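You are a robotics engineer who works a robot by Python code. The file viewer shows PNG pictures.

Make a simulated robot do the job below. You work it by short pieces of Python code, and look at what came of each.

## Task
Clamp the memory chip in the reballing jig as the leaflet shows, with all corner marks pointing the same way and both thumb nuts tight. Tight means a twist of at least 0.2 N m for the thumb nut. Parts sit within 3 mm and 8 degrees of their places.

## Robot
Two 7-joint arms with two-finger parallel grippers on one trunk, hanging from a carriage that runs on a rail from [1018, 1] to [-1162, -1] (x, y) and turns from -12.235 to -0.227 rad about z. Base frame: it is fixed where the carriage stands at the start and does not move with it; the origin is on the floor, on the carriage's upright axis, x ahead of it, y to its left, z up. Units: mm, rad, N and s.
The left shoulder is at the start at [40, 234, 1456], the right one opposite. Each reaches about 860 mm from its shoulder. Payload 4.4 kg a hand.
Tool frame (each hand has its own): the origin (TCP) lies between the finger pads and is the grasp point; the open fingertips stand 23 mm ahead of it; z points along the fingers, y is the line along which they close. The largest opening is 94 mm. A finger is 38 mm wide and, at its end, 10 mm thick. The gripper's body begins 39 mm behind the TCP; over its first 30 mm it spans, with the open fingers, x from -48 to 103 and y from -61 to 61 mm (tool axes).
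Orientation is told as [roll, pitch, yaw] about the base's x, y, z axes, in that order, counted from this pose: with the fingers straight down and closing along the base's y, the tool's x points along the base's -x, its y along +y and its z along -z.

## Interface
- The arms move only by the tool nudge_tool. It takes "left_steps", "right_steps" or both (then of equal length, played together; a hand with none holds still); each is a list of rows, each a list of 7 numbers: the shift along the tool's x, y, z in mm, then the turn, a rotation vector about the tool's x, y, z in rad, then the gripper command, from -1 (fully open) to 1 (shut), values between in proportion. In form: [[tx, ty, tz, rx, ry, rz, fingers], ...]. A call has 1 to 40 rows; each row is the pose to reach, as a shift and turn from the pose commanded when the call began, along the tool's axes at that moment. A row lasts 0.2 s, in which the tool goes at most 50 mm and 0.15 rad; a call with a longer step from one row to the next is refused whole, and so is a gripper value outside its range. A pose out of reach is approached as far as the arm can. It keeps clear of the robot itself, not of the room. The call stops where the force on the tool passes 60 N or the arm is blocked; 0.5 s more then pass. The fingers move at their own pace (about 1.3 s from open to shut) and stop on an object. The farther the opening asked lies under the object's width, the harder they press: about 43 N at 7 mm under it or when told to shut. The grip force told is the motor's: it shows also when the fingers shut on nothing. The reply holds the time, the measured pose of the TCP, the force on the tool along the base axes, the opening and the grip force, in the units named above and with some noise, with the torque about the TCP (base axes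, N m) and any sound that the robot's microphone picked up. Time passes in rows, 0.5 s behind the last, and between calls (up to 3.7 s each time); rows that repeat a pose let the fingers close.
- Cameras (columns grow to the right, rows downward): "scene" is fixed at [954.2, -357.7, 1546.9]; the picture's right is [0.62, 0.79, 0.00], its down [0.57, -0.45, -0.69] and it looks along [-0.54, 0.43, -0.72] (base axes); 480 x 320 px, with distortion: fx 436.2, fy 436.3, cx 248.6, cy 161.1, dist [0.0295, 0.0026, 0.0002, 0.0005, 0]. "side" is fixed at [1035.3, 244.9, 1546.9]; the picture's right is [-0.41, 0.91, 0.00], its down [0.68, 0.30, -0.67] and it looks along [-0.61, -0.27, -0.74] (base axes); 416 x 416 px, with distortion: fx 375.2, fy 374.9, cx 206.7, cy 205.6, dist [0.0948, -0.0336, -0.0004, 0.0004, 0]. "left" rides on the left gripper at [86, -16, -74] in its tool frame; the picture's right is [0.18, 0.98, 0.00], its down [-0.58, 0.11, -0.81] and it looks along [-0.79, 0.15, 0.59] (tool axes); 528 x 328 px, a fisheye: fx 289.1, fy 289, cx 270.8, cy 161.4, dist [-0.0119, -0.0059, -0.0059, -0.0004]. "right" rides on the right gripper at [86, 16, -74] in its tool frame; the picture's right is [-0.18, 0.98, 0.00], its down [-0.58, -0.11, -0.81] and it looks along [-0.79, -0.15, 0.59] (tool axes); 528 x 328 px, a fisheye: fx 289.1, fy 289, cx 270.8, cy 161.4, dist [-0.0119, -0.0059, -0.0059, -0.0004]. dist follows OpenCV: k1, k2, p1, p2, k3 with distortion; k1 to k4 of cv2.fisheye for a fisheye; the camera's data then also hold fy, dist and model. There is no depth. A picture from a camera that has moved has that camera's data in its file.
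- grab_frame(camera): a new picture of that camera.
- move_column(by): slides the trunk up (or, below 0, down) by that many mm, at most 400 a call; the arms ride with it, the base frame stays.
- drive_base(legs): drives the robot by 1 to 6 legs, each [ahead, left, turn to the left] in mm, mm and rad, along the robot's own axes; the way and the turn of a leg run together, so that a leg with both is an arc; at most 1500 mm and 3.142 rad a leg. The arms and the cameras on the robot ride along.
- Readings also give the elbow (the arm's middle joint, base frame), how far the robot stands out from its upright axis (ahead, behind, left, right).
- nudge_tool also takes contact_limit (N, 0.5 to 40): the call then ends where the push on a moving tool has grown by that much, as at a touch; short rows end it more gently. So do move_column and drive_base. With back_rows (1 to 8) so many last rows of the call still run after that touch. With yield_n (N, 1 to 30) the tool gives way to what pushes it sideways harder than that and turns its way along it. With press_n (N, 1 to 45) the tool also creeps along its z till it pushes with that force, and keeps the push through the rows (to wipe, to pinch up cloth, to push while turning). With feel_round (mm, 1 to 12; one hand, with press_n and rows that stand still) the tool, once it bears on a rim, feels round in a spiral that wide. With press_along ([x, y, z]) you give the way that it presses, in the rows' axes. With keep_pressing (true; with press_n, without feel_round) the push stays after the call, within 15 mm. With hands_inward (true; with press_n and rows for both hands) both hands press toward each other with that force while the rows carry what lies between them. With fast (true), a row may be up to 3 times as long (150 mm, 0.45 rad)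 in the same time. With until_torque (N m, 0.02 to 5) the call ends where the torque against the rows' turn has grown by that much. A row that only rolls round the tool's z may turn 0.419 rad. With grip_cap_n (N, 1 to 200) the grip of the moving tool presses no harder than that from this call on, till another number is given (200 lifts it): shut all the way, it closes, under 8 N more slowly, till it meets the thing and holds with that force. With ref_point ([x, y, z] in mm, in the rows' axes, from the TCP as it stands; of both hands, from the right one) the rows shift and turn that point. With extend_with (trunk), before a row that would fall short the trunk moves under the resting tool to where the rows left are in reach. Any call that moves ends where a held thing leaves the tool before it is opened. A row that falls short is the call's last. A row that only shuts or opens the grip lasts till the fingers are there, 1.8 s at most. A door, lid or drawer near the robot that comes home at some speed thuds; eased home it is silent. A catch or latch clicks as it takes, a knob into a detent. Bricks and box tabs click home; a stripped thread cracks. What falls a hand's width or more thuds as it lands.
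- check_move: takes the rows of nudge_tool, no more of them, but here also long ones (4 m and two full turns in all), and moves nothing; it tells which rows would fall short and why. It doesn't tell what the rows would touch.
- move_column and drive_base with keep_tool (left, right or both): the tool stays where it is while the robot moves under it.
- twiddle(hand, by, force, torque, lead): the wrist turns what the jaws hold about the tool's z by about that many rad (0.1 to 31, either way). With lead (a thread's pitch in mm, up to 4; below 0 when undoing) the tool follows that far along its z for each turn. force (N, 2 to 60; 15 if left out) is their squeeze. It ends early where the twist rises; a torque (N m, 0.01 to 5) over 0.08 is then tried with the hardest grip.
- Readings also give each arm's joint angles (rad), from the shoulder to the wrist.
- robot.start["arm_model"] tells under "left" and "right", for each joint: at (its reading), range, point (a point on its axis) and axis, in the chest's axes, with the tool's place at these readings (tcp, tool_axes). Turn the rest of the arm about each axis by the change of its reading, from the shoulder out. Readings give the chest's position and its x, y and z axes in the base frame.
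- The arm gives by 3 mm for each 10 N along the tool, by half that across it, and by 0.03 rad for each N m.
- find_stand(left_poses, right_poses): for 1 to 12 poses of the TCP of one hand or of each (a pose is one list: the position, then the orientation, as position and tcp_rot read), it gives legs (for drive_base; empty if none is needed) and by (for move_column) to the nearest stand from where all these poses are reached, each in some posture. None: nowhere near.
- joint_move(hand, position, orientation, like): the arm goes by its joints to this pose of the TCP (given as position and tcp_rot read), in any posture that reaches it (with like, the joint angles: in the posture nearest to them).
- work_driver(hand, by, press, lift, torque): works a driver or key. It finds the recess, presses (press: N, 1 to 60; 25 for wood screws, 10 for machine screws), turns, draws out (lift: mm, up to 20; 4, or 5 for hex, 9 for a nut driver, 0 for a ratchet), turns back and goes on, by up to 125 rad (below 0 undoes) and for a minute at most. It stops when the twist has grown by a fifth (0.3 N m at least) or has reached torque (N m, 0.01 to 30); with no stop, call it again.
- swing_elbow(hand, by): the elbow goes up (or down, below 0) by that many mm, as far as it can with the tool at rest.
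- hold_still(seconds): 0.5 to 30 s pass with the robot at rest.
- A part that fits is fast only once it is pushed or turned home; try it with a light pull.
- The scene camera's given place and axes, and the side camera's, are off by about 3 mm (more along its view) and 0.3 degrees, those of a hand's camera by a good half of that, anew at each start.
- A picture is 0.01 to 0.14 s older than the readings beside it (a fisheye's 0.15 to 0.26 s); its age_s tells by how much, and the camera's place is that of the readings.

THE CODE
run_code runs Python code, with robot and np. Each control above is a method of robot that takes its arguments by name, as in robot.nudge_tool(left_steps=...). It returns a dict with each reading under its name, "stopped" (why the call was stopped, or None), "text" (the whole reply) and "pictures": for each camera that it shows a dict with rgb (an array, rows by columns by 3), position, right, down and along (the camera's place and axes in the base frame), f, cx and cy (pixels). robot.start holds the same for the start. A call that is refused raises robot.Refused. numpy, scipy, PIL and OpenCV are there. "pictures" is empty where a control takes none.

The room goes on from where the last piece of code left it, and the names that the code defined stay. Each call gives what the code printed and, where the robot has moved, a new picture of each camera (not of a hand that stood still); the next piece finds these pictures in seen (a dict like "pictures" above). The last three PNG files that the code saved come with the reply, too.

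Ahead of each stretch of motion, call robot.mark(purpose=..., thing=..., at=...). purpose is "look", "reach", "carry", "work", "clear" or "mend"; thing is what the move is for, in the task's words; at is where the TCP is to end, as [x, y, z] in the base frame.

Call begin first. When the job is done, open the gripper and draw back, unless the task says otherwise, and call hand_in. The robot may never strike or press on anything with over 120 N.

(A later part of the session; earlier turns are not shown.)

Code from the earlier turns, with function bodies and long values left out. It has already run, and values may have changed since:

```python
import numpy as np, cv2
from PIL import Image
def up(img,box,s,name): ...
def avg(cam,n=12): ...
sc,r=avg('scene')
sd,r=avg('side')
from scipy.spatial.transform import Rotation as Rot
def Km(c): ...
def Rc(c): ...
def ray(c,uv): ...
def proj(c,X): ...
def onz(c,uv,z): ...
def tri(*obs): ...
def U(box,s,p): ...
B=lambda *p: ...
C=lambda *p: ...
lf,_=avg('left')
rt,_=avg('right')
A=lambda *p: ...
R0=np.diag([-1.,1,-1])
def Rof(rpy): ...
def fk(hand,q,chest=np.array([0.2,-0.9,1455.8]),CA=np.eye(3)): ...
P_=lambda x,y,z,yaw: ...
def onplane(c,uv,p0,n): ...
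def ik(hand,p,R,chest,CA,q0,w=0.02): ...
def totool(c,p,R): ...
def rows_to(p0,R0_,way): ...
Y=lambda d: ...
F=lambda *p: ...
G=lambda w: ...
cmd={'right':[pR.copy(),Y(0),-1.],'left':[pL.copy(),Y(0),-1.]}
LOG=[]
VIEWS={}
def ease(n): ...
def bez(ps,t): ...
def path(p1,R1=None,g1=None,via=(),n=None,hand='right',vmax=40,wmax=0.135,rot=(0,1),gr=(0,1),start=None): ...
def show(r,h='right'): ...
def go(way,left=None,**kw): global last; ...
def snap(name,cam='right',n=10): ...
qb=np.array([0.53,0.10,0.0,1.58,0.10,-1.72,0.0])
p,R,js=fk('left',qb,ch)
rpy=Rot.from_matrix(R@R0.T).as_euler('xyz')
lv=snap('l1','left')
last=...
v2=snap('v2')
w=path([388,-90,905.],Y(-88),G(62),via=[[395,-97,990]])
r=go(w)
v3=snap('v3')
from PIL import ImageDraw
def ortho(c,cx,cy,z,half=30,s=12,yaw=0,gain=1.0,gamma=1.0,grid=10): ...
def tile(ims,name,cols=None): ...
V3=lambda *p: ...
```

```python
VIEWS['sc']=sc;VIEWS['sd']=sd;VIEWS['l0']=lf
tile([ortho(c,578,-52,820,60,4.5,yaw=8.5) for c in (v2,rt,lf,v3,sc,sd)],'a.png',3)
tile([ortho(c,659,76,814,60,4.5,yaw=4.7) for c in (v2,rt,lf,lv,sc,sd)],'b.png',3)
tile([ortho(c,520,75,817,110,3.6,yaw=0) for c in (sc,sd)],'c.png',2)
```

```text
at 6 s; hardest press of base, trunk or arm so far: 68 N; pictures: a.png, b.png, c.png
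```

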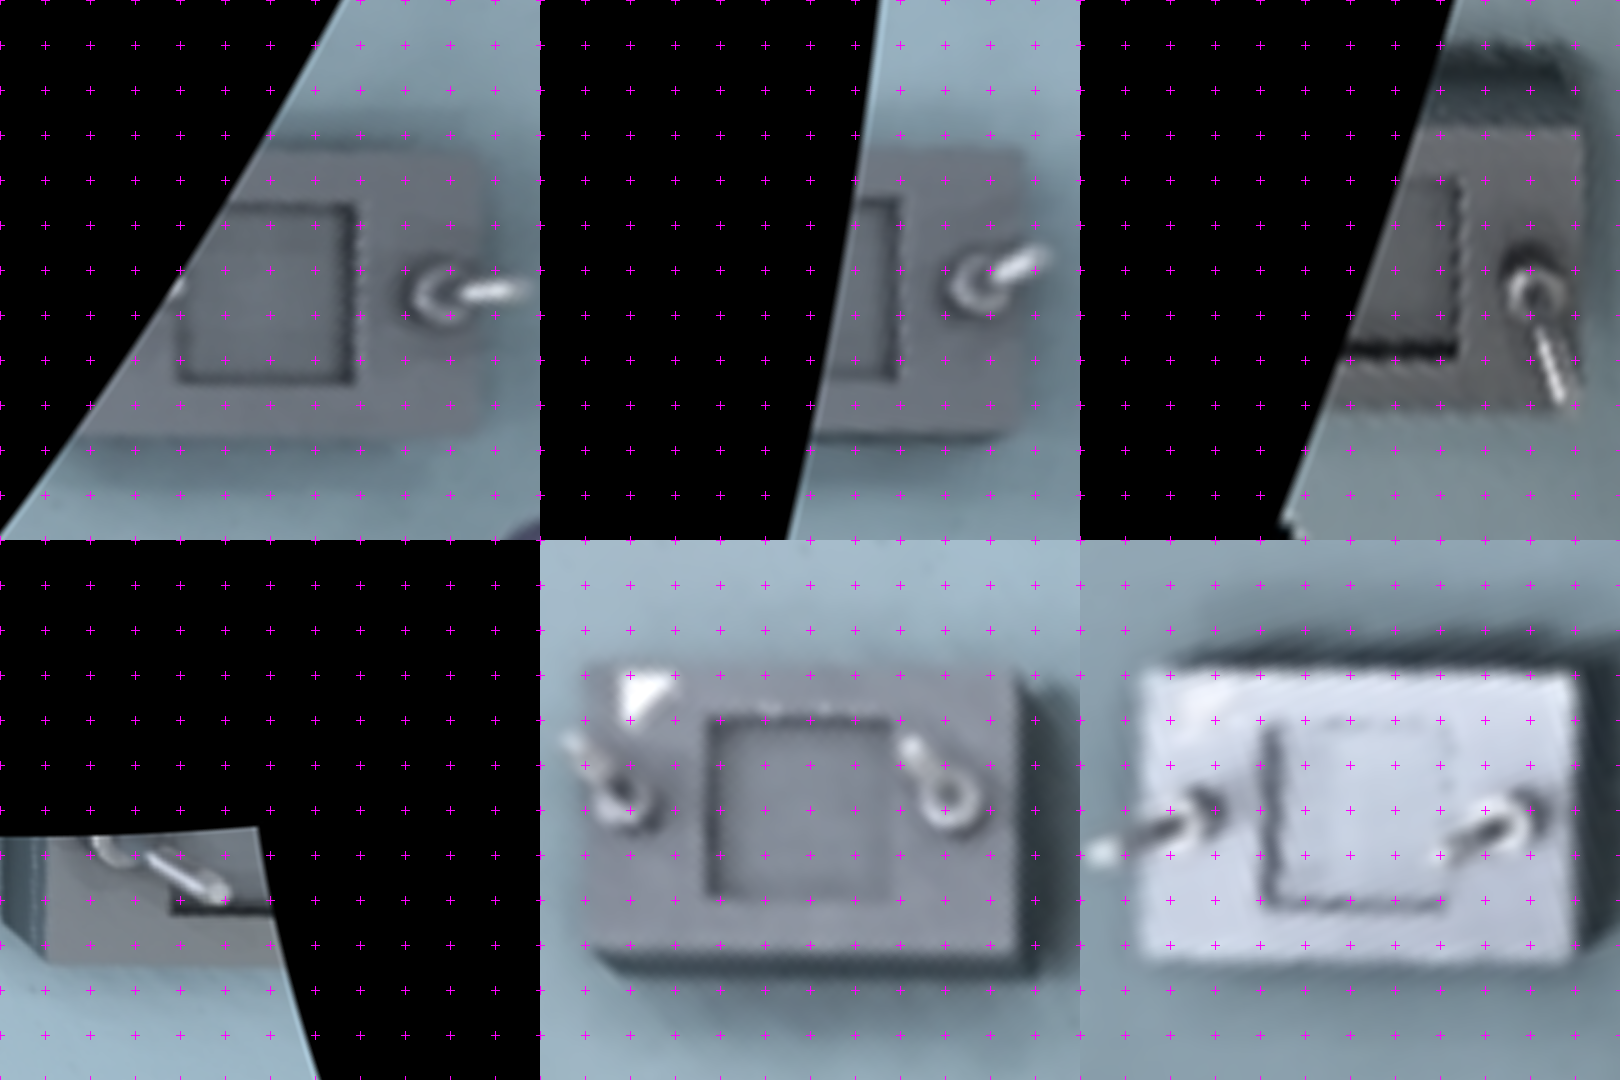

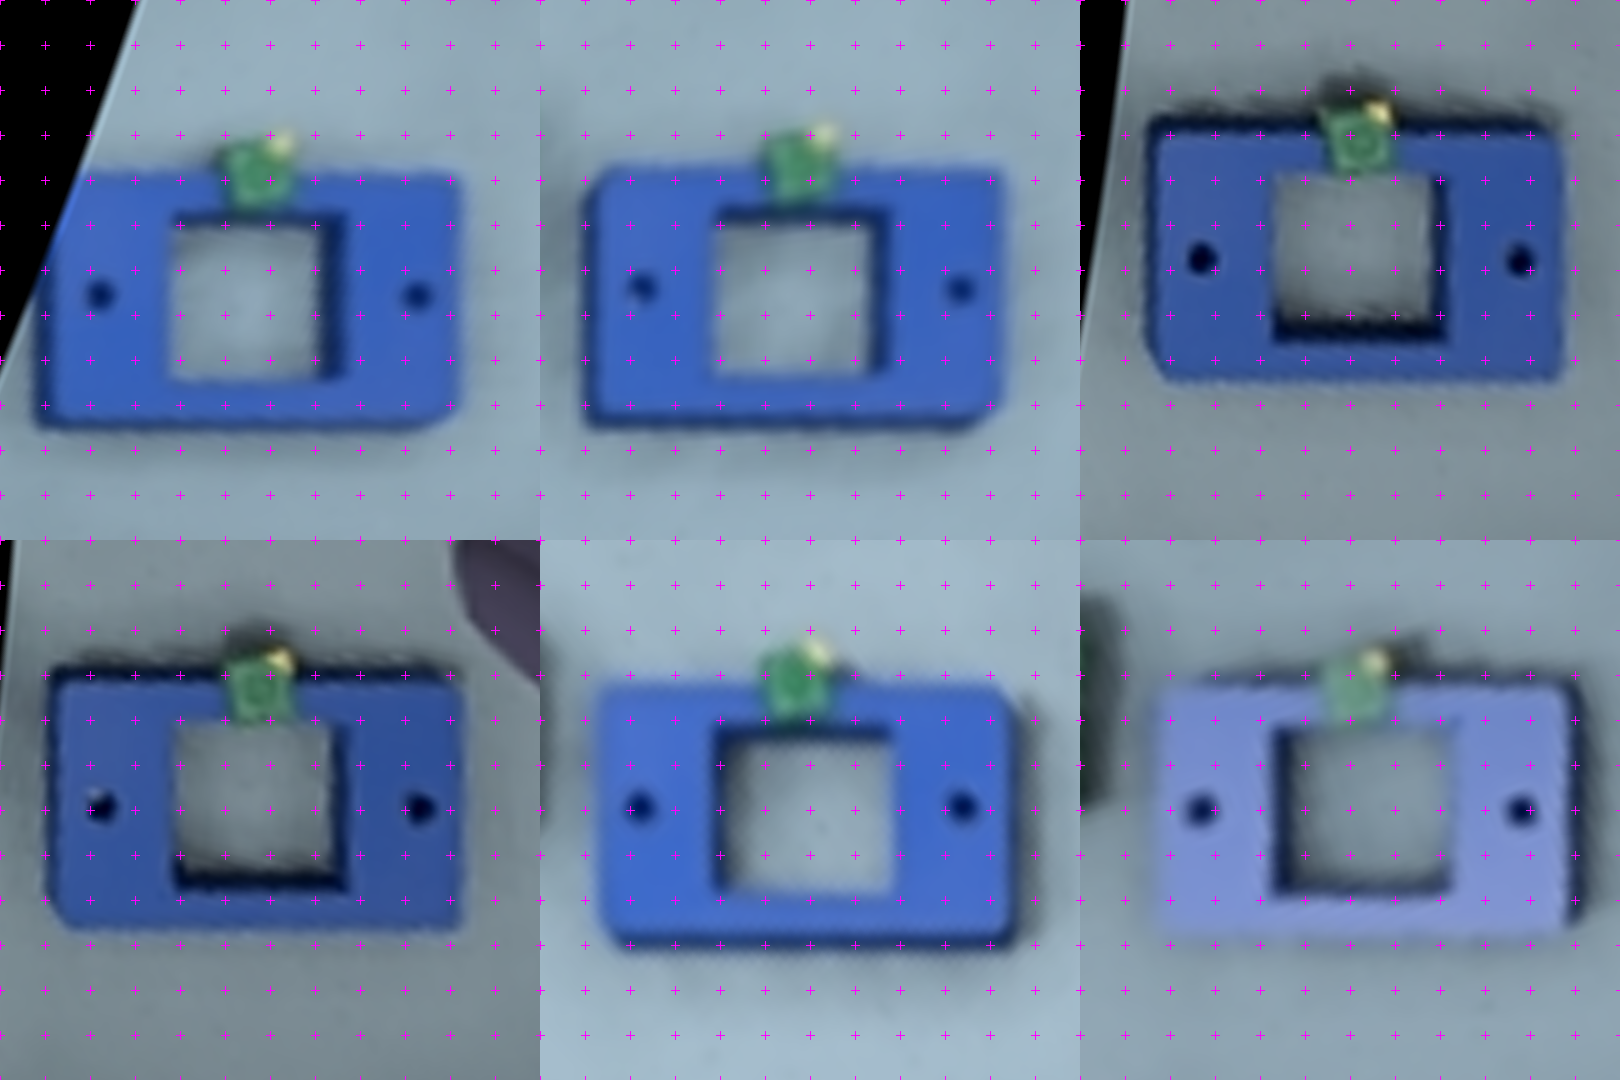

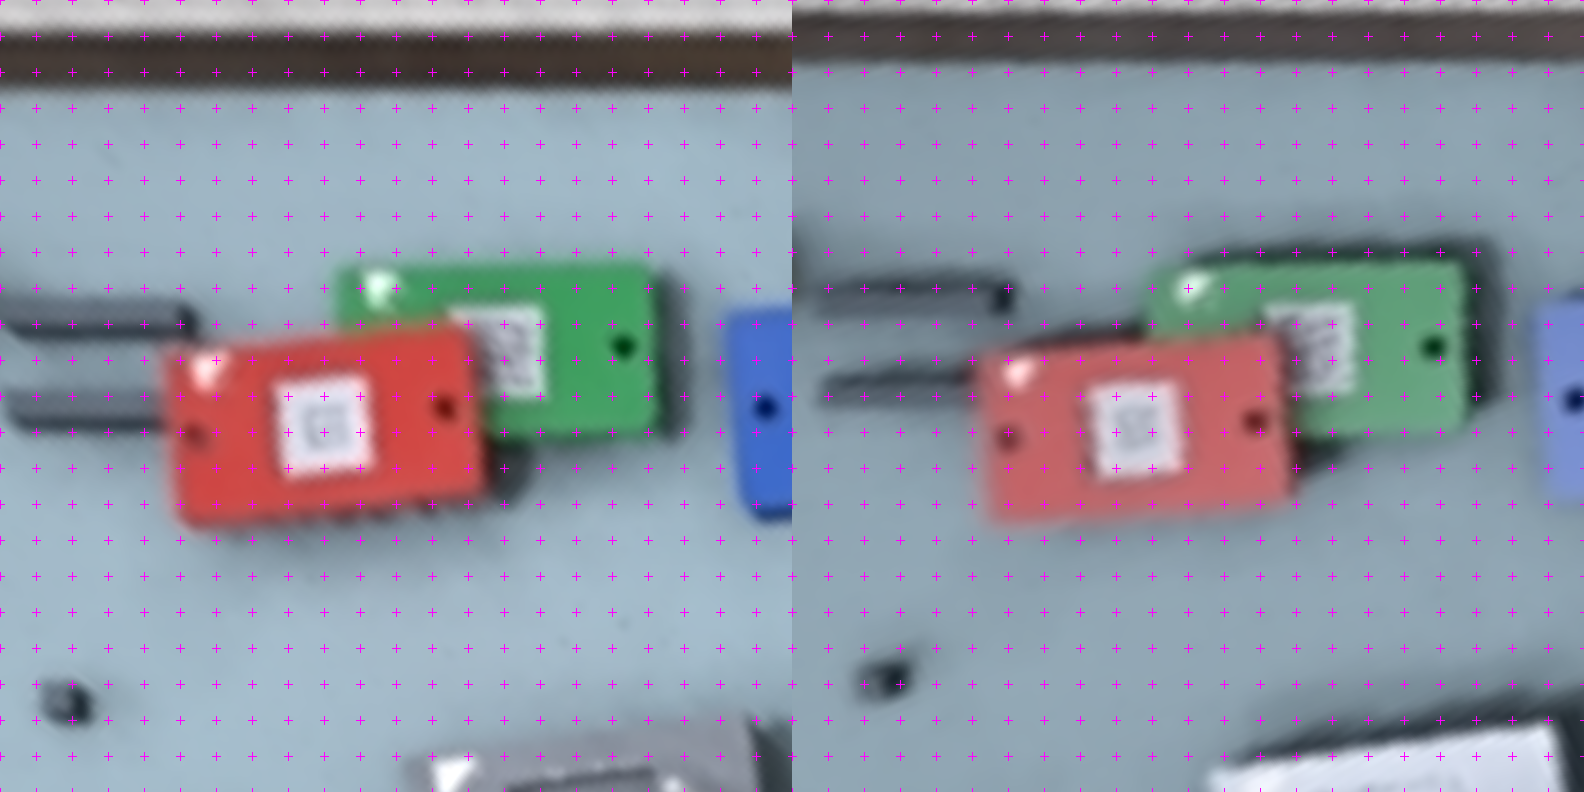

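```python
from scipy.ndimage import map_coordinates, gaussian_filter
PAR={};PRI={}
def par(k,v,s): PAR[k]=float(v);PRI[k]=(float(v),float(s))
CAMOF={}
def regcam(nm,sp,sr):
    for i in range(3): par(f'{nm}_t{i}',0,sp);par(f'{nm}_r{i}',0,sr)
regcam('Cs',3.5,0.005);regcam('Cd',3.5,0.005);regcam('Cr',1.6,0.003);regcam('Cl',1.6,0.003)
def regview(nm,cam,sp=0.5,sr=0.0015):
    CAMOF[nm]=cam
    if cam in('Cr','Cl'): regcam('V'+nm,sp,sr)
regview('sc','Cs');regview('sd','Cd');regview('r0','Cr',1.2,0.002);regview('l0','Cl',1.2,0.002)
for v in('v1','v2','v3'):regview(v,'Cr')
regview('l1','Cl')
MR=np.array([[-0.1837,0.9830,0.],[-0.5834,-0.1090,-0.8048],[-0.7911,-0.1478,0.5935]])
MR=Rot.from_matrix(MR).as_matrix(); MP=np.array([86.,16,-74])
def vec(P,nm,a): return np.array([P[f'{nm}_{a}{i}'] for i in range(3)])
def camv(nm,P=None):
    P=PAR if P is None else P
    if nm=='T': c=dict(VIEWS['v3']);c['position']=MP;R=MR;cam='Cr'
    else: c=dict(VIEWS[nm]);R=Rot.from_matrix(Rc(c)).as_matrix();cam=CAMOF[nm]
    t=vec(P,cam,'t');r=vec(P,cam,'r')
    if f'V{nm}_t0' in P: t=t+vec(P,'V'+nm,'t');r=r+vec(P,'V'+nm,'r')
    c['position']=c['position']+R.T@t; R=Rot.from_rotvec(r).as_matrix()@R
    c['right'],c['down'],c['along']=R
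    return c
def place(P,o,L):
    L=np.array(L,float)
    R=Rot.from_euler('xyz',[P.get(o+'rx',0),P.get(o+'ry',0),P[o+'a']],degrees=True).as_matrix()
    return L@R.T+np.array([P[o+'x'],P[o+'y'],P[o+'z']])
OBS=[]  # dict(view,fn,uv,n,sig,tag)
def samp(img,uv):
    return np.stack([map_coordinates(img[...,k].astype(float),[uv[...,1],uv[...,0]],order=3,mode='nearest') for k in range(3)],-1)
def add_edge(view,fn,tag,rng=2.5,sig=0.35,img=None,minc=6,w=None):
    c=camv(view);img=VIEWS[view]['rgb'] if img is None else img
    uv=proj(c,fn(PAR));t=np.gradient(uv,axis=0);t/=np.linalg.norm(t,axis=1)[:,None];nn=np.c_[-t[:,1],t[:,0]]
    s=np.arange(-rng-.5,rng+.51,0.1)
    pr=samp(img,uv[:,None,:]+s[None,:,None]*nn[:,None,:])
    d=pr[:,10:]-pr[:,:-10]; g=np.linalg.norm(d,axis=2) if w is None else np.abs(d@np.array(w,float)); sm=s[5:-5]
    k=g.argmax(1);ok=(k>0)&(k<len(sm)-1)&(g.max(1)>minc)&(uv[:,0]>2)&(uv[:,1]>1.5)&(uv[:,0]<img.shape[1]-3)&(uv[:,1]<img.shape[0]-3)
    if ok.sum()<2: return
    OBS.append(dict(view=view,fn=fn,uv=(uv+sm[k][:,None]*nn)[ok],n=nn[ok],ok=ok,sig=sig*np.sqrt(max(1,ok.sum()/3)),tag=tag))
def add_pt(view,fn,uv,tag,sig=0.4):
    OBS.append(dict(view=view,fn=lambda P:np.array([fn(P)]*2),uv=np.array([uv,uv],float),n=np.eye(2),ok=np.array([True,True]),sig=sig,tag=tag))
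def blob(view,uv,r=3.,dark=True):
    g=VIEWS[view]['rgb'].astype(float).sum(2);uv=np.array(uv,float)
    yy,xx=np.mgrid[:g.shape[0],:g.shape[1]]
    for it in range(6):
        d=np.hypot(xx-uv[0],yy-uv[1]);ring=np.median(g[(d>r)&(d<r+1.3)])
        w=np.clip((ring-g) if dark else (g-ring),0,None)*(d<=r);w=np.clip(w-0.2*w.max(),0,None)
        uv=np.array([(w*xx).sum(),(w*yy).sum()])/w.sum()
    return uv
def seg(o,f,n=9,a=.12,b=.88):
    def fn(P):
        p,q=f(P);t=np.linspace(a,b,n)[:,None]
        L=np.array(p,float)*(1-t)+np.array(q,float)*t
        return place(P,o,L) if o else L
    return fn
def rect(o,kx,ky,side,dz=0,n=9,a=.12,b=.88):
    def f(P):
        x=P[kx]/2;y=P[ky]/2;z=dz(P) if callable(dz) else dz
        return {'+x':([x,-y,z],[x,y,z]),'-x':([-x,-y,z],[-x,y,z]),'+y':([-x,y,z],[x,y,z]),'-y':([-x,-y,z],[x,-y,z])}[side]
    return seg(o,f,n,a,b)
def circ(o,cf,rk,a0=0,a1=360,n=16):
    def fn(P):
        a=np.radians(np.linspace(a0,a1,n,endpoint=False));r=P[rk] if isinstance(rk,str) else rk
        return place(P,o,np.array(cf(P),float)+np.c_[r*np.cos(a),r*np.sin(a),0*a])
    return fn
def drop(pre,view=None): OBS[:]=[o for o in OBS if not(o['tag'].startswith(pre) and (view is None or o['view']==view))]
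def resid(P,obs):
    cams={v:camv(v,P) for v in {o['view'] for o in obs}}
    return [((proj(cams[o['view']],o['fn'](P))[o['ok']]-o['uv'])*o['n']).sum(1) for o in obs]
class Spy(dict):
    def __init__(s,d): super().__init__(d);s.used=set()
    def __getitem__(s,k): s.used.add(k);return super().__getitem__(k)
    def get(s,k,d=None):
        if k in s: s.used.add(k)
        return super().get(k,d)
SD={}
def solve(it=4,free=None,verbose=False):
    deps=[]
    for o in OBS:
        S=Spy(PAR);resid(S,[o]);deps.append(S.used)
    keys=[k for k in PAR if any(k in d for d in deps) and (free is None or free(k))]
    idx=np.cumsum([0]+[len(o['uv']) for o in OBS]);sig=np.concatenate([np.full(len(o['uv']),o['sig']) for o in OBS])
    mu=np.array([PRI[k][0] for k in keys]);ps=np.array([PRI[k][1] for k in keys])
    for _ in range(it):
        r0=np.concatenate(resid(PAR,OBS));J=np.zeros((len(r0),len(keys)))
        for j,k in enumerate(keys):
            ii=[i for i,d in enumerate(deps) if k in d];h=1e-5 if '_r' in k else 1e-3
            Q=dict(PAR);Q[k]+=h
            for i,rr in zip(ii,resid(Q,[OBS[i] for i in ii])): J[idx[i]:idx[i+1],j]=(rr-r0[idx[i]:idx[i+1]])/h
        x=np.array([PAR[k] for k in keys]);dx=np.zeros(len(keys));wt=np.ones(len(r0))
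        for m in range(6):
            W=wt/sig**2;H=J.T@(J*W[:,None])+np.diag(1/ps**2)
            dx=-np.linalg.solve(H,J.T@(W*r0)+(x-mu)/ps**2);wt=1/(1+((r0+J@dx)/0.8)**2)
        for k,v in zip(keys,x+dx):PAR[k]=v
    SD.update(zip(keys,np.sqrt(np.diag(np.linalg.inv(H)))))
    rs=resid(PAR,OBS);print('rms',np.sqrt(np.mean(np.concatenate(rs)**2)).round(3),'n',len(OBS))
    for o,r in zip(OBS,rs):
        if verbose or np.abs(np.median(r))>0.7 or (len(r)==2 and np.abs(r).max()>0.8): print('  ',o['view'],o['tag'],np.round(r if len(r)==2 else [np.median(r),r.std()],2))
def pp(*pre): print(' '.join(f"{k}={PAR[k]:.{4 if '_r' in k else 2}f}({SD.get(k,-1):.{4 if '_r' in k else 2}f})" for k in PAR if k.startswith(pre)))
def overlay(view,box,s,name=None,extra=(),gamma=1.0,img=None):
    img=VIEWS[view]['rgb'] if img is None else img
    x0,y0,x1,y1=box;a=(255*(img[y0:y1,x0:x1]/255.)**gamma).astype(np.uint8)
    I=Image.fromarray(a).resize(((x1-x0)*s,(y1-y0)*s),Image.BICUBIC);d=ImageDraw.Draw(I);c=camv(view)
    T=lambda uv:(np.array(uv)+.5-[x0,y0])*s-.5
    for o in OBS:
        if o['view']!=view: continue
        for p in T(proj(c,o['fn'](PAR))): d.ellipse([p[0]-1,p[1]-1,p[0]+1,p[1]+1],fill=(0,255,0))
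        for p in T(o['uv']): d.ellipse([p[0]-1,p[1]-1,p[0]+1,p[1]+1],fill=(255,0,0))
    for X in extra: d.line([tuple(p) for p in T(proj(c,X))],fill=(255,255,0))
    if name:I.save(name)
    return I
def obj(o,x,y,z,a): par(o+'x',x,20);par(o+'y',y,20);par(o+'z',z,20);par(o+'a',a,20)
obj('N0',388.3,-91.5,816,1.3);par('Ns',38.5,3);par('Nh',8,3)
obj('F0',659,76,814,4.7);par('FL',90,4);par('FW',55,4);par('Fwx',38,4);par('Fwy',38,4);par('S',35.7,2)
obj('B0',578,-52,820,8.5);par('BL',96,4);par('BW',64,4);par('Bp',40,4);par('Sh',27,5)
obj('nB',697,-25,818.7,0);obj('nA',385.5,102.4,819,0);obj('G0',585,88.6,815.8,0)
obj('M',330,-156,808,0)
for v in('sc','sd','r0','v1','v2','l0','l1'):
    c=camv(v)
    for sgn in(-1,1):
        fn=lambda P,sgn=sgn:place(P,'F0',[sgn*P['S'],0,0]); u0=proj(c,fn(PAR))
        if u0[1]<4 or (v=='v1' and sgn<0): continue
        g=gaussian_filter(c['rgb'].astype(float).sum(2),0.7);x,y=np.round(u0).astype(int);sub=g[max(y-4,0):y+5,x-4:x+5];j,i=np.unravel_index(sub.argmin(),sub.shape)
        u=blob(v,(x-4+i,max(y-4,0)+j));add_pt(v,fn,u,'Fhole',0.25);print(v,sgn,np.round(u-u0,1),end=';')
    fn=lambda P:place(P,'nB',[0,0,0]);u0=proj(c,fn(PAR))
    if v!='r0':
        g=gaussian_filter(c['rgb'].astype(float).sum(2),0.7);x,y=np.round(u0).astype(int);sub=g[y-3:y+4,x-3:x+4];j,i=np.unravel_index(sub.argmin(),sub.shape)
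        u=blob(v,(x-3+i,y-3+j),2.4);add_pt(v,fn,u,'nBhole',0.25);print(v,'nB',np.round(u-u0,1))
for v,u in(('sc',B(554,110)),('sd',C(640,188))): add_pt(v,lambda P:place(P,'nA',[0,0,0]),blob(v,u,2.2),'nAhole',0.25)
for v,u in(('sc',B(877,448)),('sd',C(470,481))): add_pt(v,lambda P:place(P,'G0',[0,0,0]),blob(v,u,2.6),'Ghole',0.25)
for v,u in(('sc',B(472,527)),('sd',C(225,270))): add_pt(v,lambda P:place(P,'B0',[-P['S'],0,P['Sh']]),u,'stud1',0.6)
for v,u in(('sc',B(635,655)),('sd',C(173,388))): add_pt(v,lambda P:place(P,'B0',[P['S'],0,P['Sh']]),u,'stud2',0.6)
for s in('+x','-x','-y'): add_edge('v3',rect('N0','Ns','Ns',s),'N0'+s)
add_edge('v3',rect('N0','Ns','Ns','+y',dz=lambda P:-P['Nh'],a=.1,b=.4),'N0bot')
add_pt('v3',lambda P:place(P,'N0',[-P['Ns']/2,P['Ns']/2,0]),V3(441,50),'N0c',0.6)
par('mk',4.2,1)
for v,u in(('v3',V3(731,38)),('sc',B(203,357)),('sd',C(316,115))): add_pt(v,lambda P:place(P,'N0',[P['Ns']/2-P['mk'],P['Ns']/2-P['mk'],0]),u,'N0mark',0.5)
par('fx',18.3,0.7);par('fz',23,0.5);par('sx',30,10);par('sz',-50,10);par('s1',19.6,3);par('s2',35.7,3)
for uv,x,y in((U((100,80),8,(468,111)),1,-47.1),(U((100,80),8,(708,497)),-1,-47.1),(U((350,50),8,(197,84)),1,47.1)): add_pt('T',lambda P,x=x,y=y:np.array([x*P['fx'],y,P['fz']]),uv,'finger',0.8)
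for uv,k,s in((F(168,608),'s2',-1),(F(321,609),'s1',-1),(F(832,578),'s1',1),(F(1050,551),'s2',1)): add_pt('T',lambda P,k=k,s=s:np.array([P['sx'],s*P[k],P['sz']]),uv,'screw',0.7)
solve();pp('C');pp('N','F','S','B','n','G','f','s')
```

```text
sc -1 [-0.6 -0.7];sc 1 [-0.5 -0.8];sc nB [-0.2 -0.7]
sd -1 [-0.4  1. ];sd 1 [-0.5  1. ];sd nB [-0.4  1.1]
r0 -1 [-1.8 -0.6];r0 1 [-1.9 -0.8];v1 1 [-2.2 -4.8];v1 nB [-1.9 -4.9]
v2 -1 [-3.2  0.2];v2 1 [-3.1 -0.1];v2 nB [-3.1 -0.1]
l0 -1 [1.7 1.5];l0 1 [1.4 1.1];l0 nB [1.8 1. ]
l1 -1 [-0.  -0.8];l1 1 [-0.1 -1.2];l1 nB [ 0.1 -1. ]
rms 0.295 n 42
   v3 N0c [-0.94  0.65]
Cs_t0=-0.66(2.65) Cs_r0=0.0027(0.0031) Cs_t1=1.84(2.70) Cs_r1=-0.0009(0.0029) Cs_t2=1.12(2.63) Cs_r2=-0.0017(0.0037) Cd_t0=0.69(2.65) Cd_r0=-0.0006(0.0030) Cd_t1=0.42(2.73) Cd_r1=0.0002(0.0030) Cd_t2=0.25(2.65) Cd_r2=0.0010(0.0036) Cr_t0=0.92(0.40) Cr_r0=0.0014(0.0025) Cr_t1=-0.43(0.56) Cr_r1=-0.0010(0.0023) Cr_t2=-0.25(0.64) Cr_r2=-0.0004(0.0019) Cl_t0=0.43(1.31) Cl_r0=-0.0013(0.0025) Cl_t1=-0.91(1.28) Cl_r1=-0.0009(0.0024) Cl_t2=-0.17(1.32) Cl_r2=-0.0013(0.0025)
N0x=389.30(0.68) N0y=-91.98(1.29) N0z=815.02(2.34) N0a=0.86(0.44) Ns=39.14(0.57) Nh=8.65(0.71) F0x=658.75(1.07) F0y=75.49(0.95) F0z=809.08(1.63) F0a=4.65(0.25) FL=90.00(-1.00) FW=55.00(-1.00) Fwx=38.00(-1.00) Fwy=38.00(-1.00) S=35.66(0.17) B0x=577.42(1.48) B0y=-53.07(1.14) B0z=817.04(5.35) B0a=8.16(1.11) BL=96.00(-1.00) BW=64.00(-1.00) Bp=40.00(-1.00) Sh=26.82(4.85) nBx=696.98(1.18) nBy=-25.49(0.94) nBz=813.54(1.65) nBa=0.00(20.00) nAx=384.59(1.75) nAy=102.14(1.25) nAz=814.92(2.62) nAa=0.00(20.00) G0x=584.73(1.22) G0y=87.98(1.05) G0z=811.81(2.06) G0a=0.00(20.00) fx=17.76(0.32) fz=22.84(0.47) sx=26.85(1.12) sz=-48.08(0.76) s1=20.78(0.41) s2=37.88(0.71)
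at 6 s; hardest press of base, trunk or arm so far: 68 N; pictures: none, as the robot has not moved
```

```python
def tcp_of(c):
    R=Rot.from_matrix(Rc(c)).as_matrix().T@MR
    return c['position']-R@MP,R
def sync():
    c=robot.grab_frame(camera='right')['pictures']['right'];p,R=tcp_of(c)
    p2=np.array(last['right_position']);R2=Rof(last['right_tcp_rot'])
    cmd['right'][0]=(p+p2)/2;cmd['right'][1]=Rot.from_matrix([R,R2]).mean().as_matrix()
    print('cam-tcp',np.round(p,2),np.round(Rot.from_matrix(R@R0.T).as_euler('xyz',degrees=True),2),' reading',p2,np.round(np.degrees(last['right_tcp_rot']),2))
sync()
l_before=robot.grab_frame(camera='left')['pictures']['left']['position']
r=go(path([389.2,-92,848],Y(-89),G(56),vmax=22));sync()
print(l_before,robot.grab_frame(camera='left')['pictures']['left']['position'],r['left_position'])
v4=snap('v4');regview('v4','Cr')
def rectpts(o,x,y,z=0): return place(PAR,o,[[x/2,y/2,z],[-x/2,y/2,z],[-x/2,-y/2,z],[x/2,-y/2,z],[x/2,y/2,z]])
overlay('v4',(160,10,400,190),6,'a.png',[rectpts('N0',PAR['Ns'],PAR['Ns'])],gamma=0.7)
```

```text
cam-tcp [386.92 -91.11 907.32] [ -0.45  -0.2  -88.28]  reading [387.  -91.3 907.6] [ -0.4   -0.23 -88.18]
stopped: None | t 7.1 | pos [390.5, -90.1, 846.5] rot deg [  0.52   0.29 -88.81] | F [0.0, -0.5, -0.3] M [-0.01, -0.02, 0.0] | gap 60.1 grip 0.3
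   q [0.255, 0.232, -0.855, 1.36, 0.347, -1.361, 2.302] elbow [151.6, -298.4, 1103.0] chest [0.2, 0.3, 1455.8]
   > right joints allow a turn about the tool's z of: [1.222, -6.283]
   > hardest press of base, trunk or arm so far: 68 N
   > stops so far: 1
cam-tcp [390.76 -89.19 847.74] [  0.43   0.16 -88.8 ]  reading [390.5 -90.1 846.5] [  0.52   0.29 -88.81]
[ 505.3  257.  1178.3] [ 505.3  257.1 1178.3] [611.1, 273.5, 1140.8]
v4 cam in tool [ 87.07  16.38 -75.02] [-0.7924 -0.1486  0.5915] [-0.1834  0.983   0.0011]
at 7 s; hardest press of base, trunk or arm so far: 68 N; pictures: scene, right, side, a.png
```

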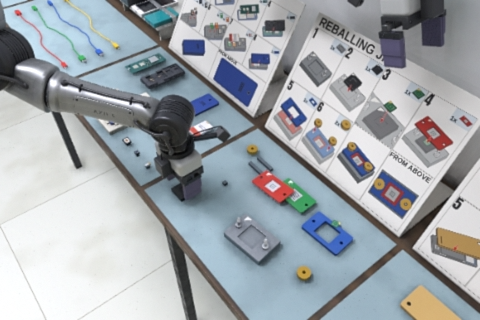

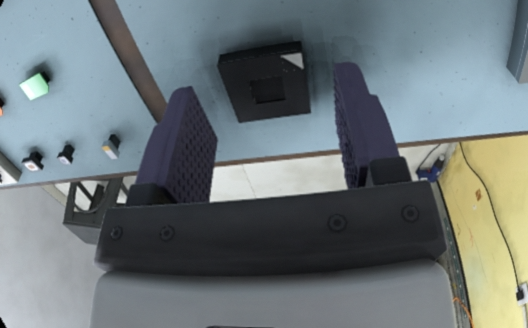

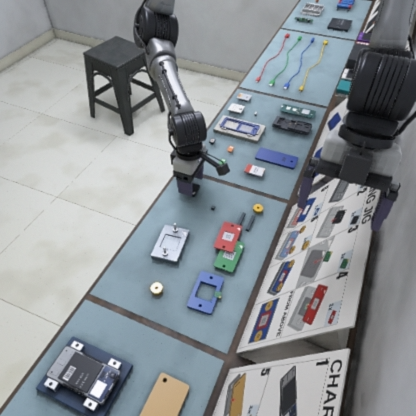

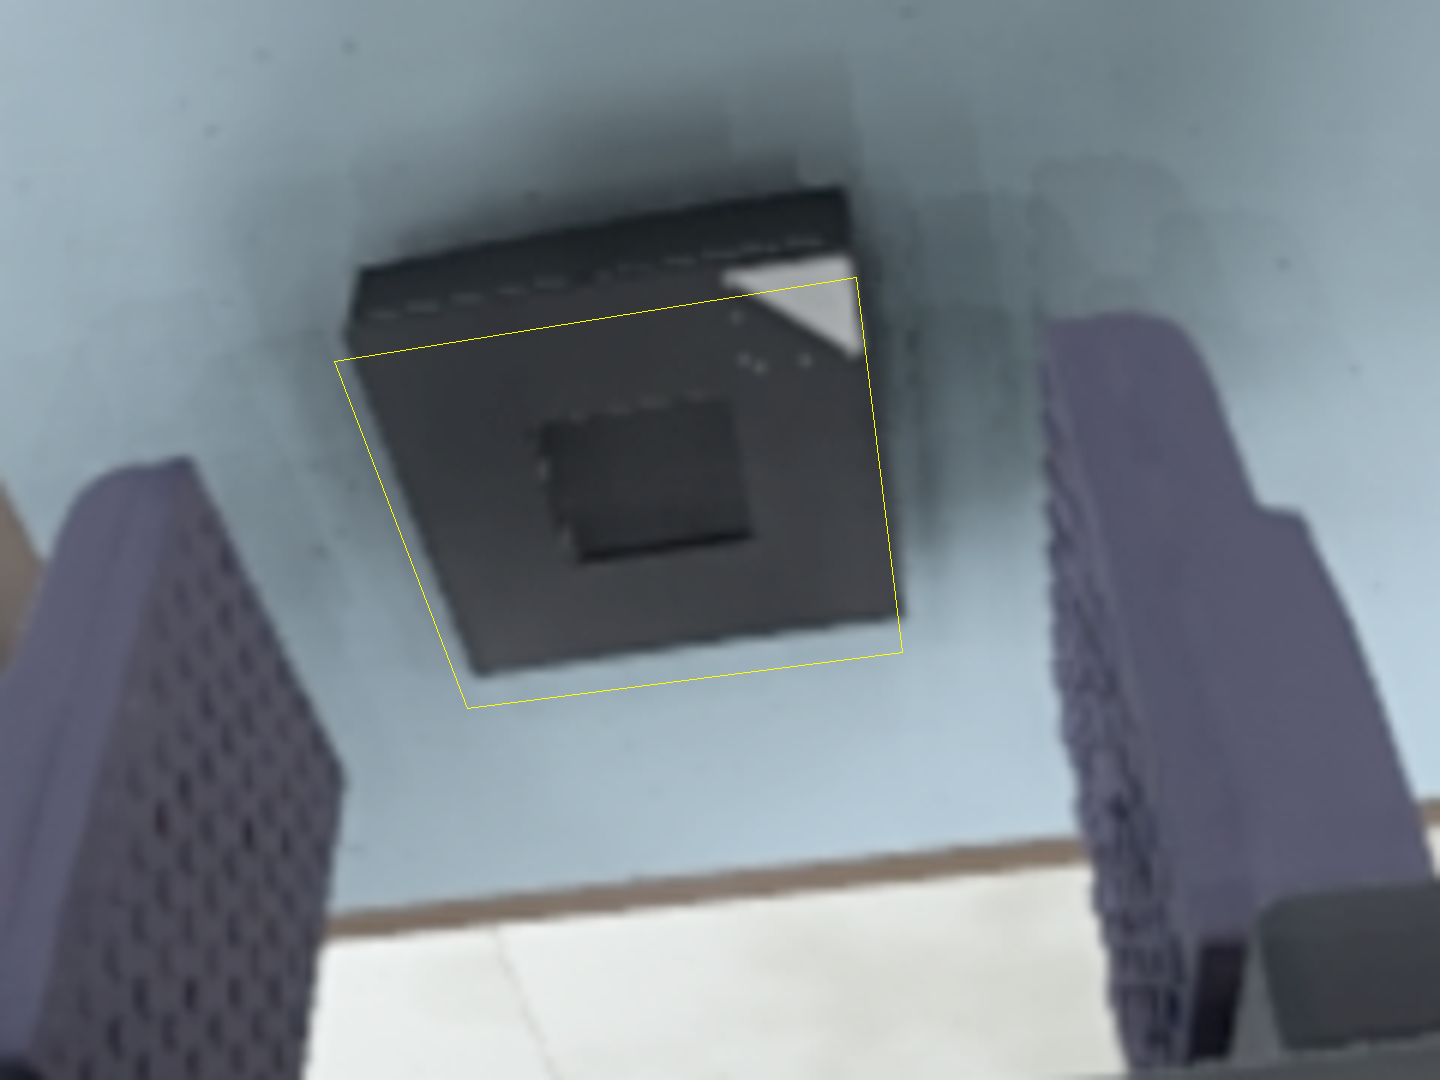

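```python
c=robot.grab_frame(camera='right')['pictures']['right'];print(tcp_of(c)[0],c['age_s'],tcp_of(seen['right'])[0],tcp_of(v4)[0])
c2,_=avg('right');print(np.abs(c2['rgb'].astype(int)-v4['rgb']).mean())
tile([Image.fromarray(x['rgb'][20:200,160:400]).resize((720,540),Image.BICUBIC) for x in (v4,c2)],'b.png')
for v in('v1','v2','v3','v4','l1'):
    for i in range(3): PRI[f'V{v}_t{i}']=(0,0.25);PRI[f'V{v}_r{i}']=(0,0.0006)
V4=lambda *p:U((160,10),6,p)
for u,x,y,z in((V4(479,678),-1,-1,0),(V4(906,614),1,-1,0),(V4(345,325),-1,1,0),(V4(361,269),-1,1,1),(V4(843,187),1,1,1)):
    add_pt('v4',lambda P,x=x,y=y,z=z:place(P,'N0',[x*P['Ns']/2,y*P['Ns']/2,-z*P['Nh']]),u,'N0c',0.5)
add_pt('v4',lambda P:place(P,'N0',[P['Ns']/2-P['mk'],P['Ns']/2-P['mk'],0]),V4(810,297),'N0mark',0.5)
solve()
for s in('+x','-x','-y'): add_edge('v4',rect('N0','Ns','Ns',s),'N0'+s)
add_edge('v4',rect('N0','Ns','Ns','+y',dz=lambda P:-P['Nh']),'N0bot')
solve();pp('C');pp('N','F0','S','B0','n','G','f','s')
overlay('v4',(160,10,400,190),6,'a.png',[rectpts('N0',PAR['Ns'],PAR['Ns'])],gamma=0.7)
```

```text
[390.75611323 -89.19329539 847.73745   ] 0.208 [390.75611323 -89.19329539 847.73745   ] [390.75611323 -89.19329539 847.73745   ]
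0.2783821446169007
rms 0.632 n 48
   v1 Fhole [-0.21  4.07]
   v1 nBhole [-0.29  4.15]
   v3 N0c [-0.94  0.93]
   sc N0mark [-0.53  1.24]
   T finger [ 1.42 -0.8 ]
   v4 N0c [-0.12  0.93]
   v4 N0c [-0.09  1.18]
rms 0.607 n 52
   v1 Fhole [-0.21  4.06]
   v1 nBhole [-0.28  4.15]
   v3 N0c [-1.11  0.9 ]
   sc N0mark [-0.4   0.93]
   T finger [ 1.34 -0.79]
   v4 N0c [0.12 0.96]
   v4 N0c [-0.6   1.09]
Cs_t0=-0.62(2.65) Cs_r0=0.0056(0.0030) Cs_t1=2.36(2.69) Cs_r1=-0.0006(0.0029) Cs_t2=-0.84(2.57) Cs_r2=0.0023(0.0036) Cd_t0=-0.23(2.64) Cd_r0=0.0021(0.0029) Cd_t1=0.47(2.73) Cd_r1=0.0012(0.0029) Cd_t2=0.18(2.64) Cd_r2=0.0013(0.0035) Cr_t0=1.05(0.40) Cr_r0=-0.0011(0.0023) Cr_t1=-0.10(0.55) Cr_r1=0.0009(0.0021) Cr_t2=-0.42(0.69) Cr_r2=0.0013(0.0018) Cl_t0=0.51(1.28) Cl_r0=0.0001(0.0025) Cl_t1=-0.19(1.24) Cl_r1=-0.0021(0.0023) Cl_t2=0.65(1.30) Cl_r2=-0.0007(0.0025)
N0x=388.73(0.38) N0y=-95.11(0.94) N0z=807.59(1.36) N0a=1.42(0.23) Ns=40.87(0.38) Nh=9.56(0.32) F0x=661.06(0.95) F0y=74.73(0.90) F0z=807.63(1.34) F0a=4.68(0.25) S=35.80(0.17) B0x=579.47(1.42) B0y=-54.27(1.07) B0z=814.86(5.26) B0a=8.33(1.10) Sh=26.68(4.85) nBx=699.54(1.02) nBy=-26.53(0.87) nBz=812.21(1.36) nBa=0.00(20.00) nAx=385.70(1.74) nAy=100.88(1.18) nAz=811.61(2.33) nAa=0.00(20.00) G0x=586.72(1.15) G0y=87.02(1.00) G0z=809.73(1.79) G0a=0.00(20.00) fx=17.75(0.32) fz=22.88(0.47) sx=26.78(1.18) sz=-48.27(0.81) s1=20.82(0.41) s2=37.92(0.72)
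at 7 s; hardest press of base, trunk or arm so far: 68 N; pictures: b.png, a.png
```

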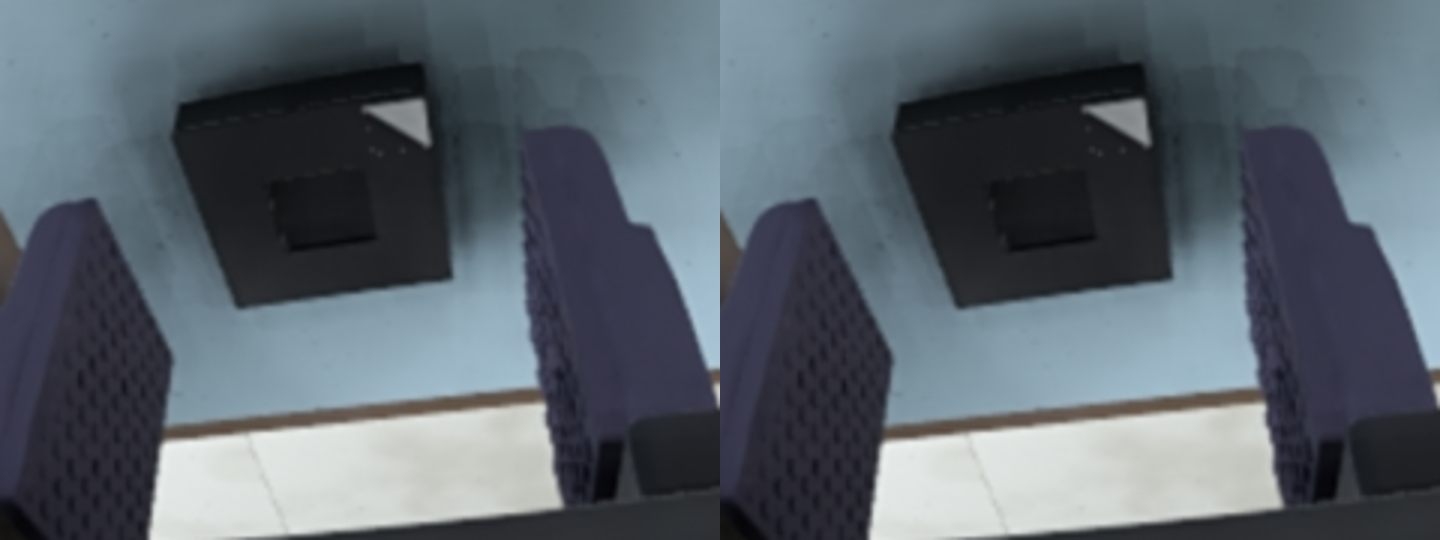

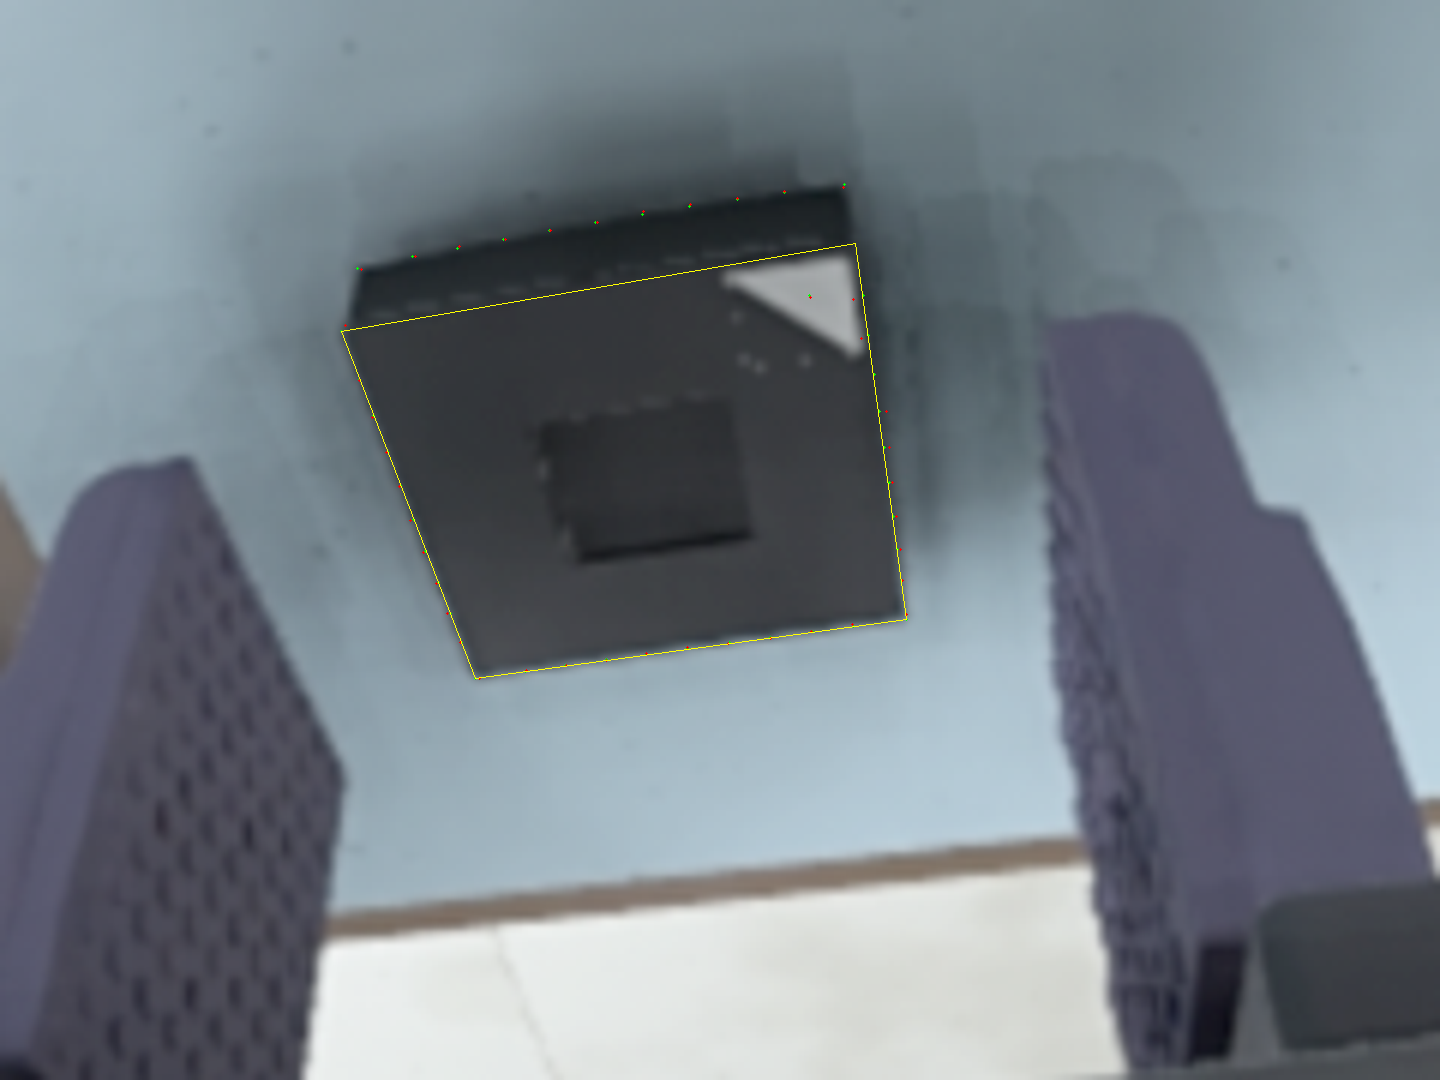

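```python
last=robot.hold_still(seconds=0.5);show(last);sync()
v5=snap('v5');regview('v5','Cr',0.15,0.0004)
tile([Image.fromarray(x['rgb'][20:200,160:400]).resize((720,540),Image.BICUBIC) for x in (v4,v5)],'b.png')
a=cv2.cvtColor(v4['rgb'],cv2.COLOR_RGB2GRAY).astype(np.float32)[30:135,205:325];b=cv2.cvtColor(v5['rgb'],cv2.COLOR_RGB2GRAY).astype(np.float32)[30:135,205:325]
W=np.eye(2,3,dtype=np.float32);print(cv2.findTransformECC(a,b,W,cv2.MOTION_TRANSLATION))
```

```text
stopped: None | t 7.6 | pos [390.3, -90.0, 846.5] rot deg [  0.52   0.29 -88.81] | F [0.2, -0.1, -0.1] M [-0.01, 0.0, 0.0] | gap 56.0 grip 0.0
   q [0.255, 0.23, -0.855, 1.361, 0.347, -1.361, 2.302] elbow [151.6, -298.4, 1103.0] chest [0.2, 0.2, 1455.8]
   > hardest press of base, trunk or arm so far: 68 N
   > stops so far: 1
cam-tcp [390.56 -89.12 847.77] [  0.43   0.14 -88.8 ]  reading [390.3 -90.  846.5] [  0.52   0.29 -88.81]
v5 cam in tool [ 87.07  16.38 -75.02] [-0.7926 -0.1486  0.5912] [-0.1834  0.983   0.001 ]
(0.9948919268918228, array([[1.       , 0.       , 2.0237381],
       [0.       , 1.       , 0.6050988]], dtype=float32))
at 8 s; hardest press of base, trunk or arm so far: 68 N; pictures: scene, right, side, b.png
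```

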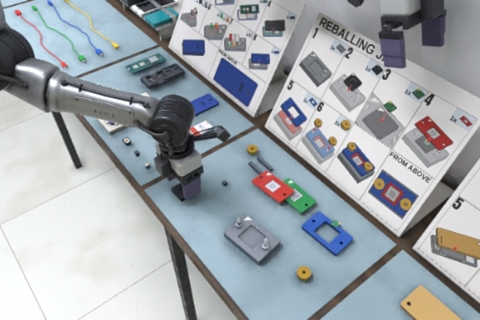

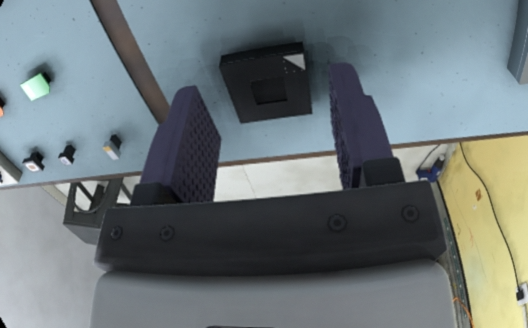

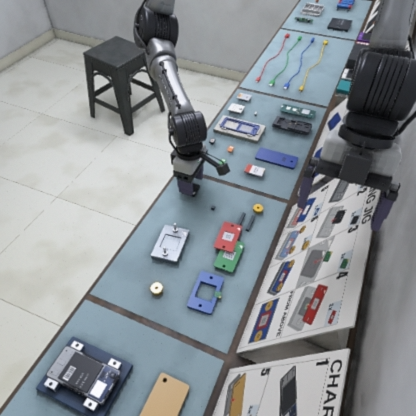

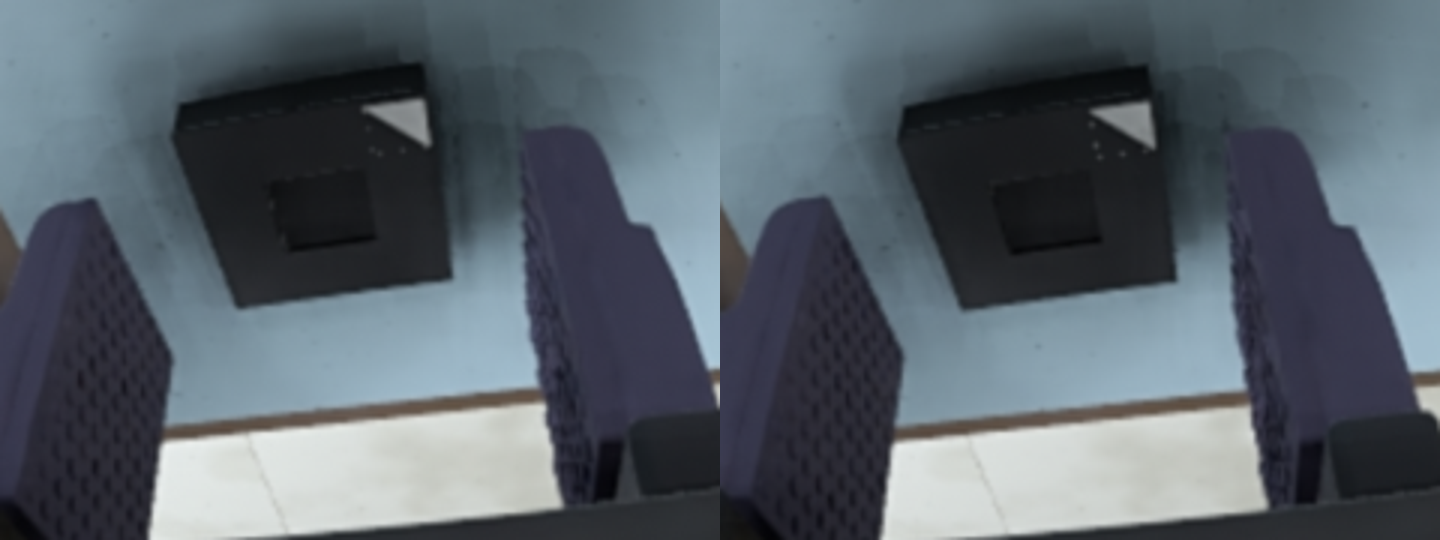

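```python
def loosen(v,sp,sr):
    for i in range(3): PRI[f'V{v}_t{i}']=(0,sp);PRI[f'V{v}_r{i}']=(0,sr)
loosen('v1',4,0.01);loosen('l1',4,0.01);loosen('v2',1.0,0.002);loosen('v3',1.5,0.003);loosen('v4',1,0.002);loosen('v5',0.4,0.001)
drop('N0c')
for k in range(2):
    drop('N0','v5')
    for s,a,b in(('+x',.05,.65),('-x',.1,.9),('-y',.1,.9)): add_edge('v5',rect('N0','Ns','Ns',s,a=a,b=b),'N0'+s,rng=3)
    add_edge('v5',rect('N0','Ns','Ns','+y',dz=lambda P:-P['Nh']),'N0bot',rng=3)
    add_pt('v5',lambda P:place(P,'N0',[P['Ns']/2-P['mk'],P['Ns']/2-P['mk'],0]),blob('v5',V4(818,300),11,False),'N0mark',0.5)
    solve()
pp('Cr');pp('N','F0','S','B0','n','G','f','s','mk');pp('Vv3','Vv5')
overlay('v5',(160,10,400,190),6,'a.png',[rectpts('N0',PAR['Ns'],PAR['Ns'])],gamma=0.7)
```

```text
rms 0.306 n 51
   T finger [ 0.61 -0.84]
rms 0.31 n 51
   T finger [ 0.61 -0.84]
Cr_t0=0.89(0.40) Cr_r0=0.0015(0.0024) Cr_t1=-0.50(0.55) Cr_r1=-0.0016(0.0023) Cr_t2=-0.21(0.65) Cr_r2=0.0007(0.0019)
N0x=390.21(0.52) N0y=-91.82(1.37) N0z=811.87(1.80) N0a=1.41(0.25) Ns=39.57(0.59) Nh=8.98(0.32) F0x=661.26(1.04) F0y=75.33(1.06) F0z=809.03(1.65) F0a=4.61(0.26) S=35.79(0.18) B0x=579.69(1.46) B0y=-53.21(1.22) B0z=816.50(5.32) B0a=8.15(1.10) Sh=26.78(4.85) nBx=699.63(1.11) nBy=-25.86(1.08) nBz=813.70(1.68) nBa=0.00(20.00) nAx=386.67(1.77) nAy=102.21(1.31) nAz=813.68(2.48) nAa=0.00(20.00) G0x=587.18(1.21) G0y=87.86(1.14) G0z=811.36(2.02) G0a=0.00(20.00) mk=4.12(0.16) fx=17.82(0.32) fz=22.88(0.47) sx=26.71(1.11) sz=-47.94(0.76) s1=20.83(0.40) s2=37.96(0.71)
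Vv3_t0=0.72(0.64) Vv3_r0=-0.0013(0.0028) Vv3_t1=-1.62(0.86) Vv3_r1=-0.0009(0.0028) Vv3_t2=-0.28(0.84) Vv3_r2=0.0002(0.0028) Vv5_t0=-0.14(0.36) Vv5_r0=0.0001(0.0010) Vv5_t1=0.10(0.36) Vv5_r1=0.0001(0.0010) Vv5_t2=-0.02(0.37) Vv5_r2=0.0000(0.0010)
at 8 s; hardest press of base, trunk or arm so far: 68 N; pictures: a.png
```

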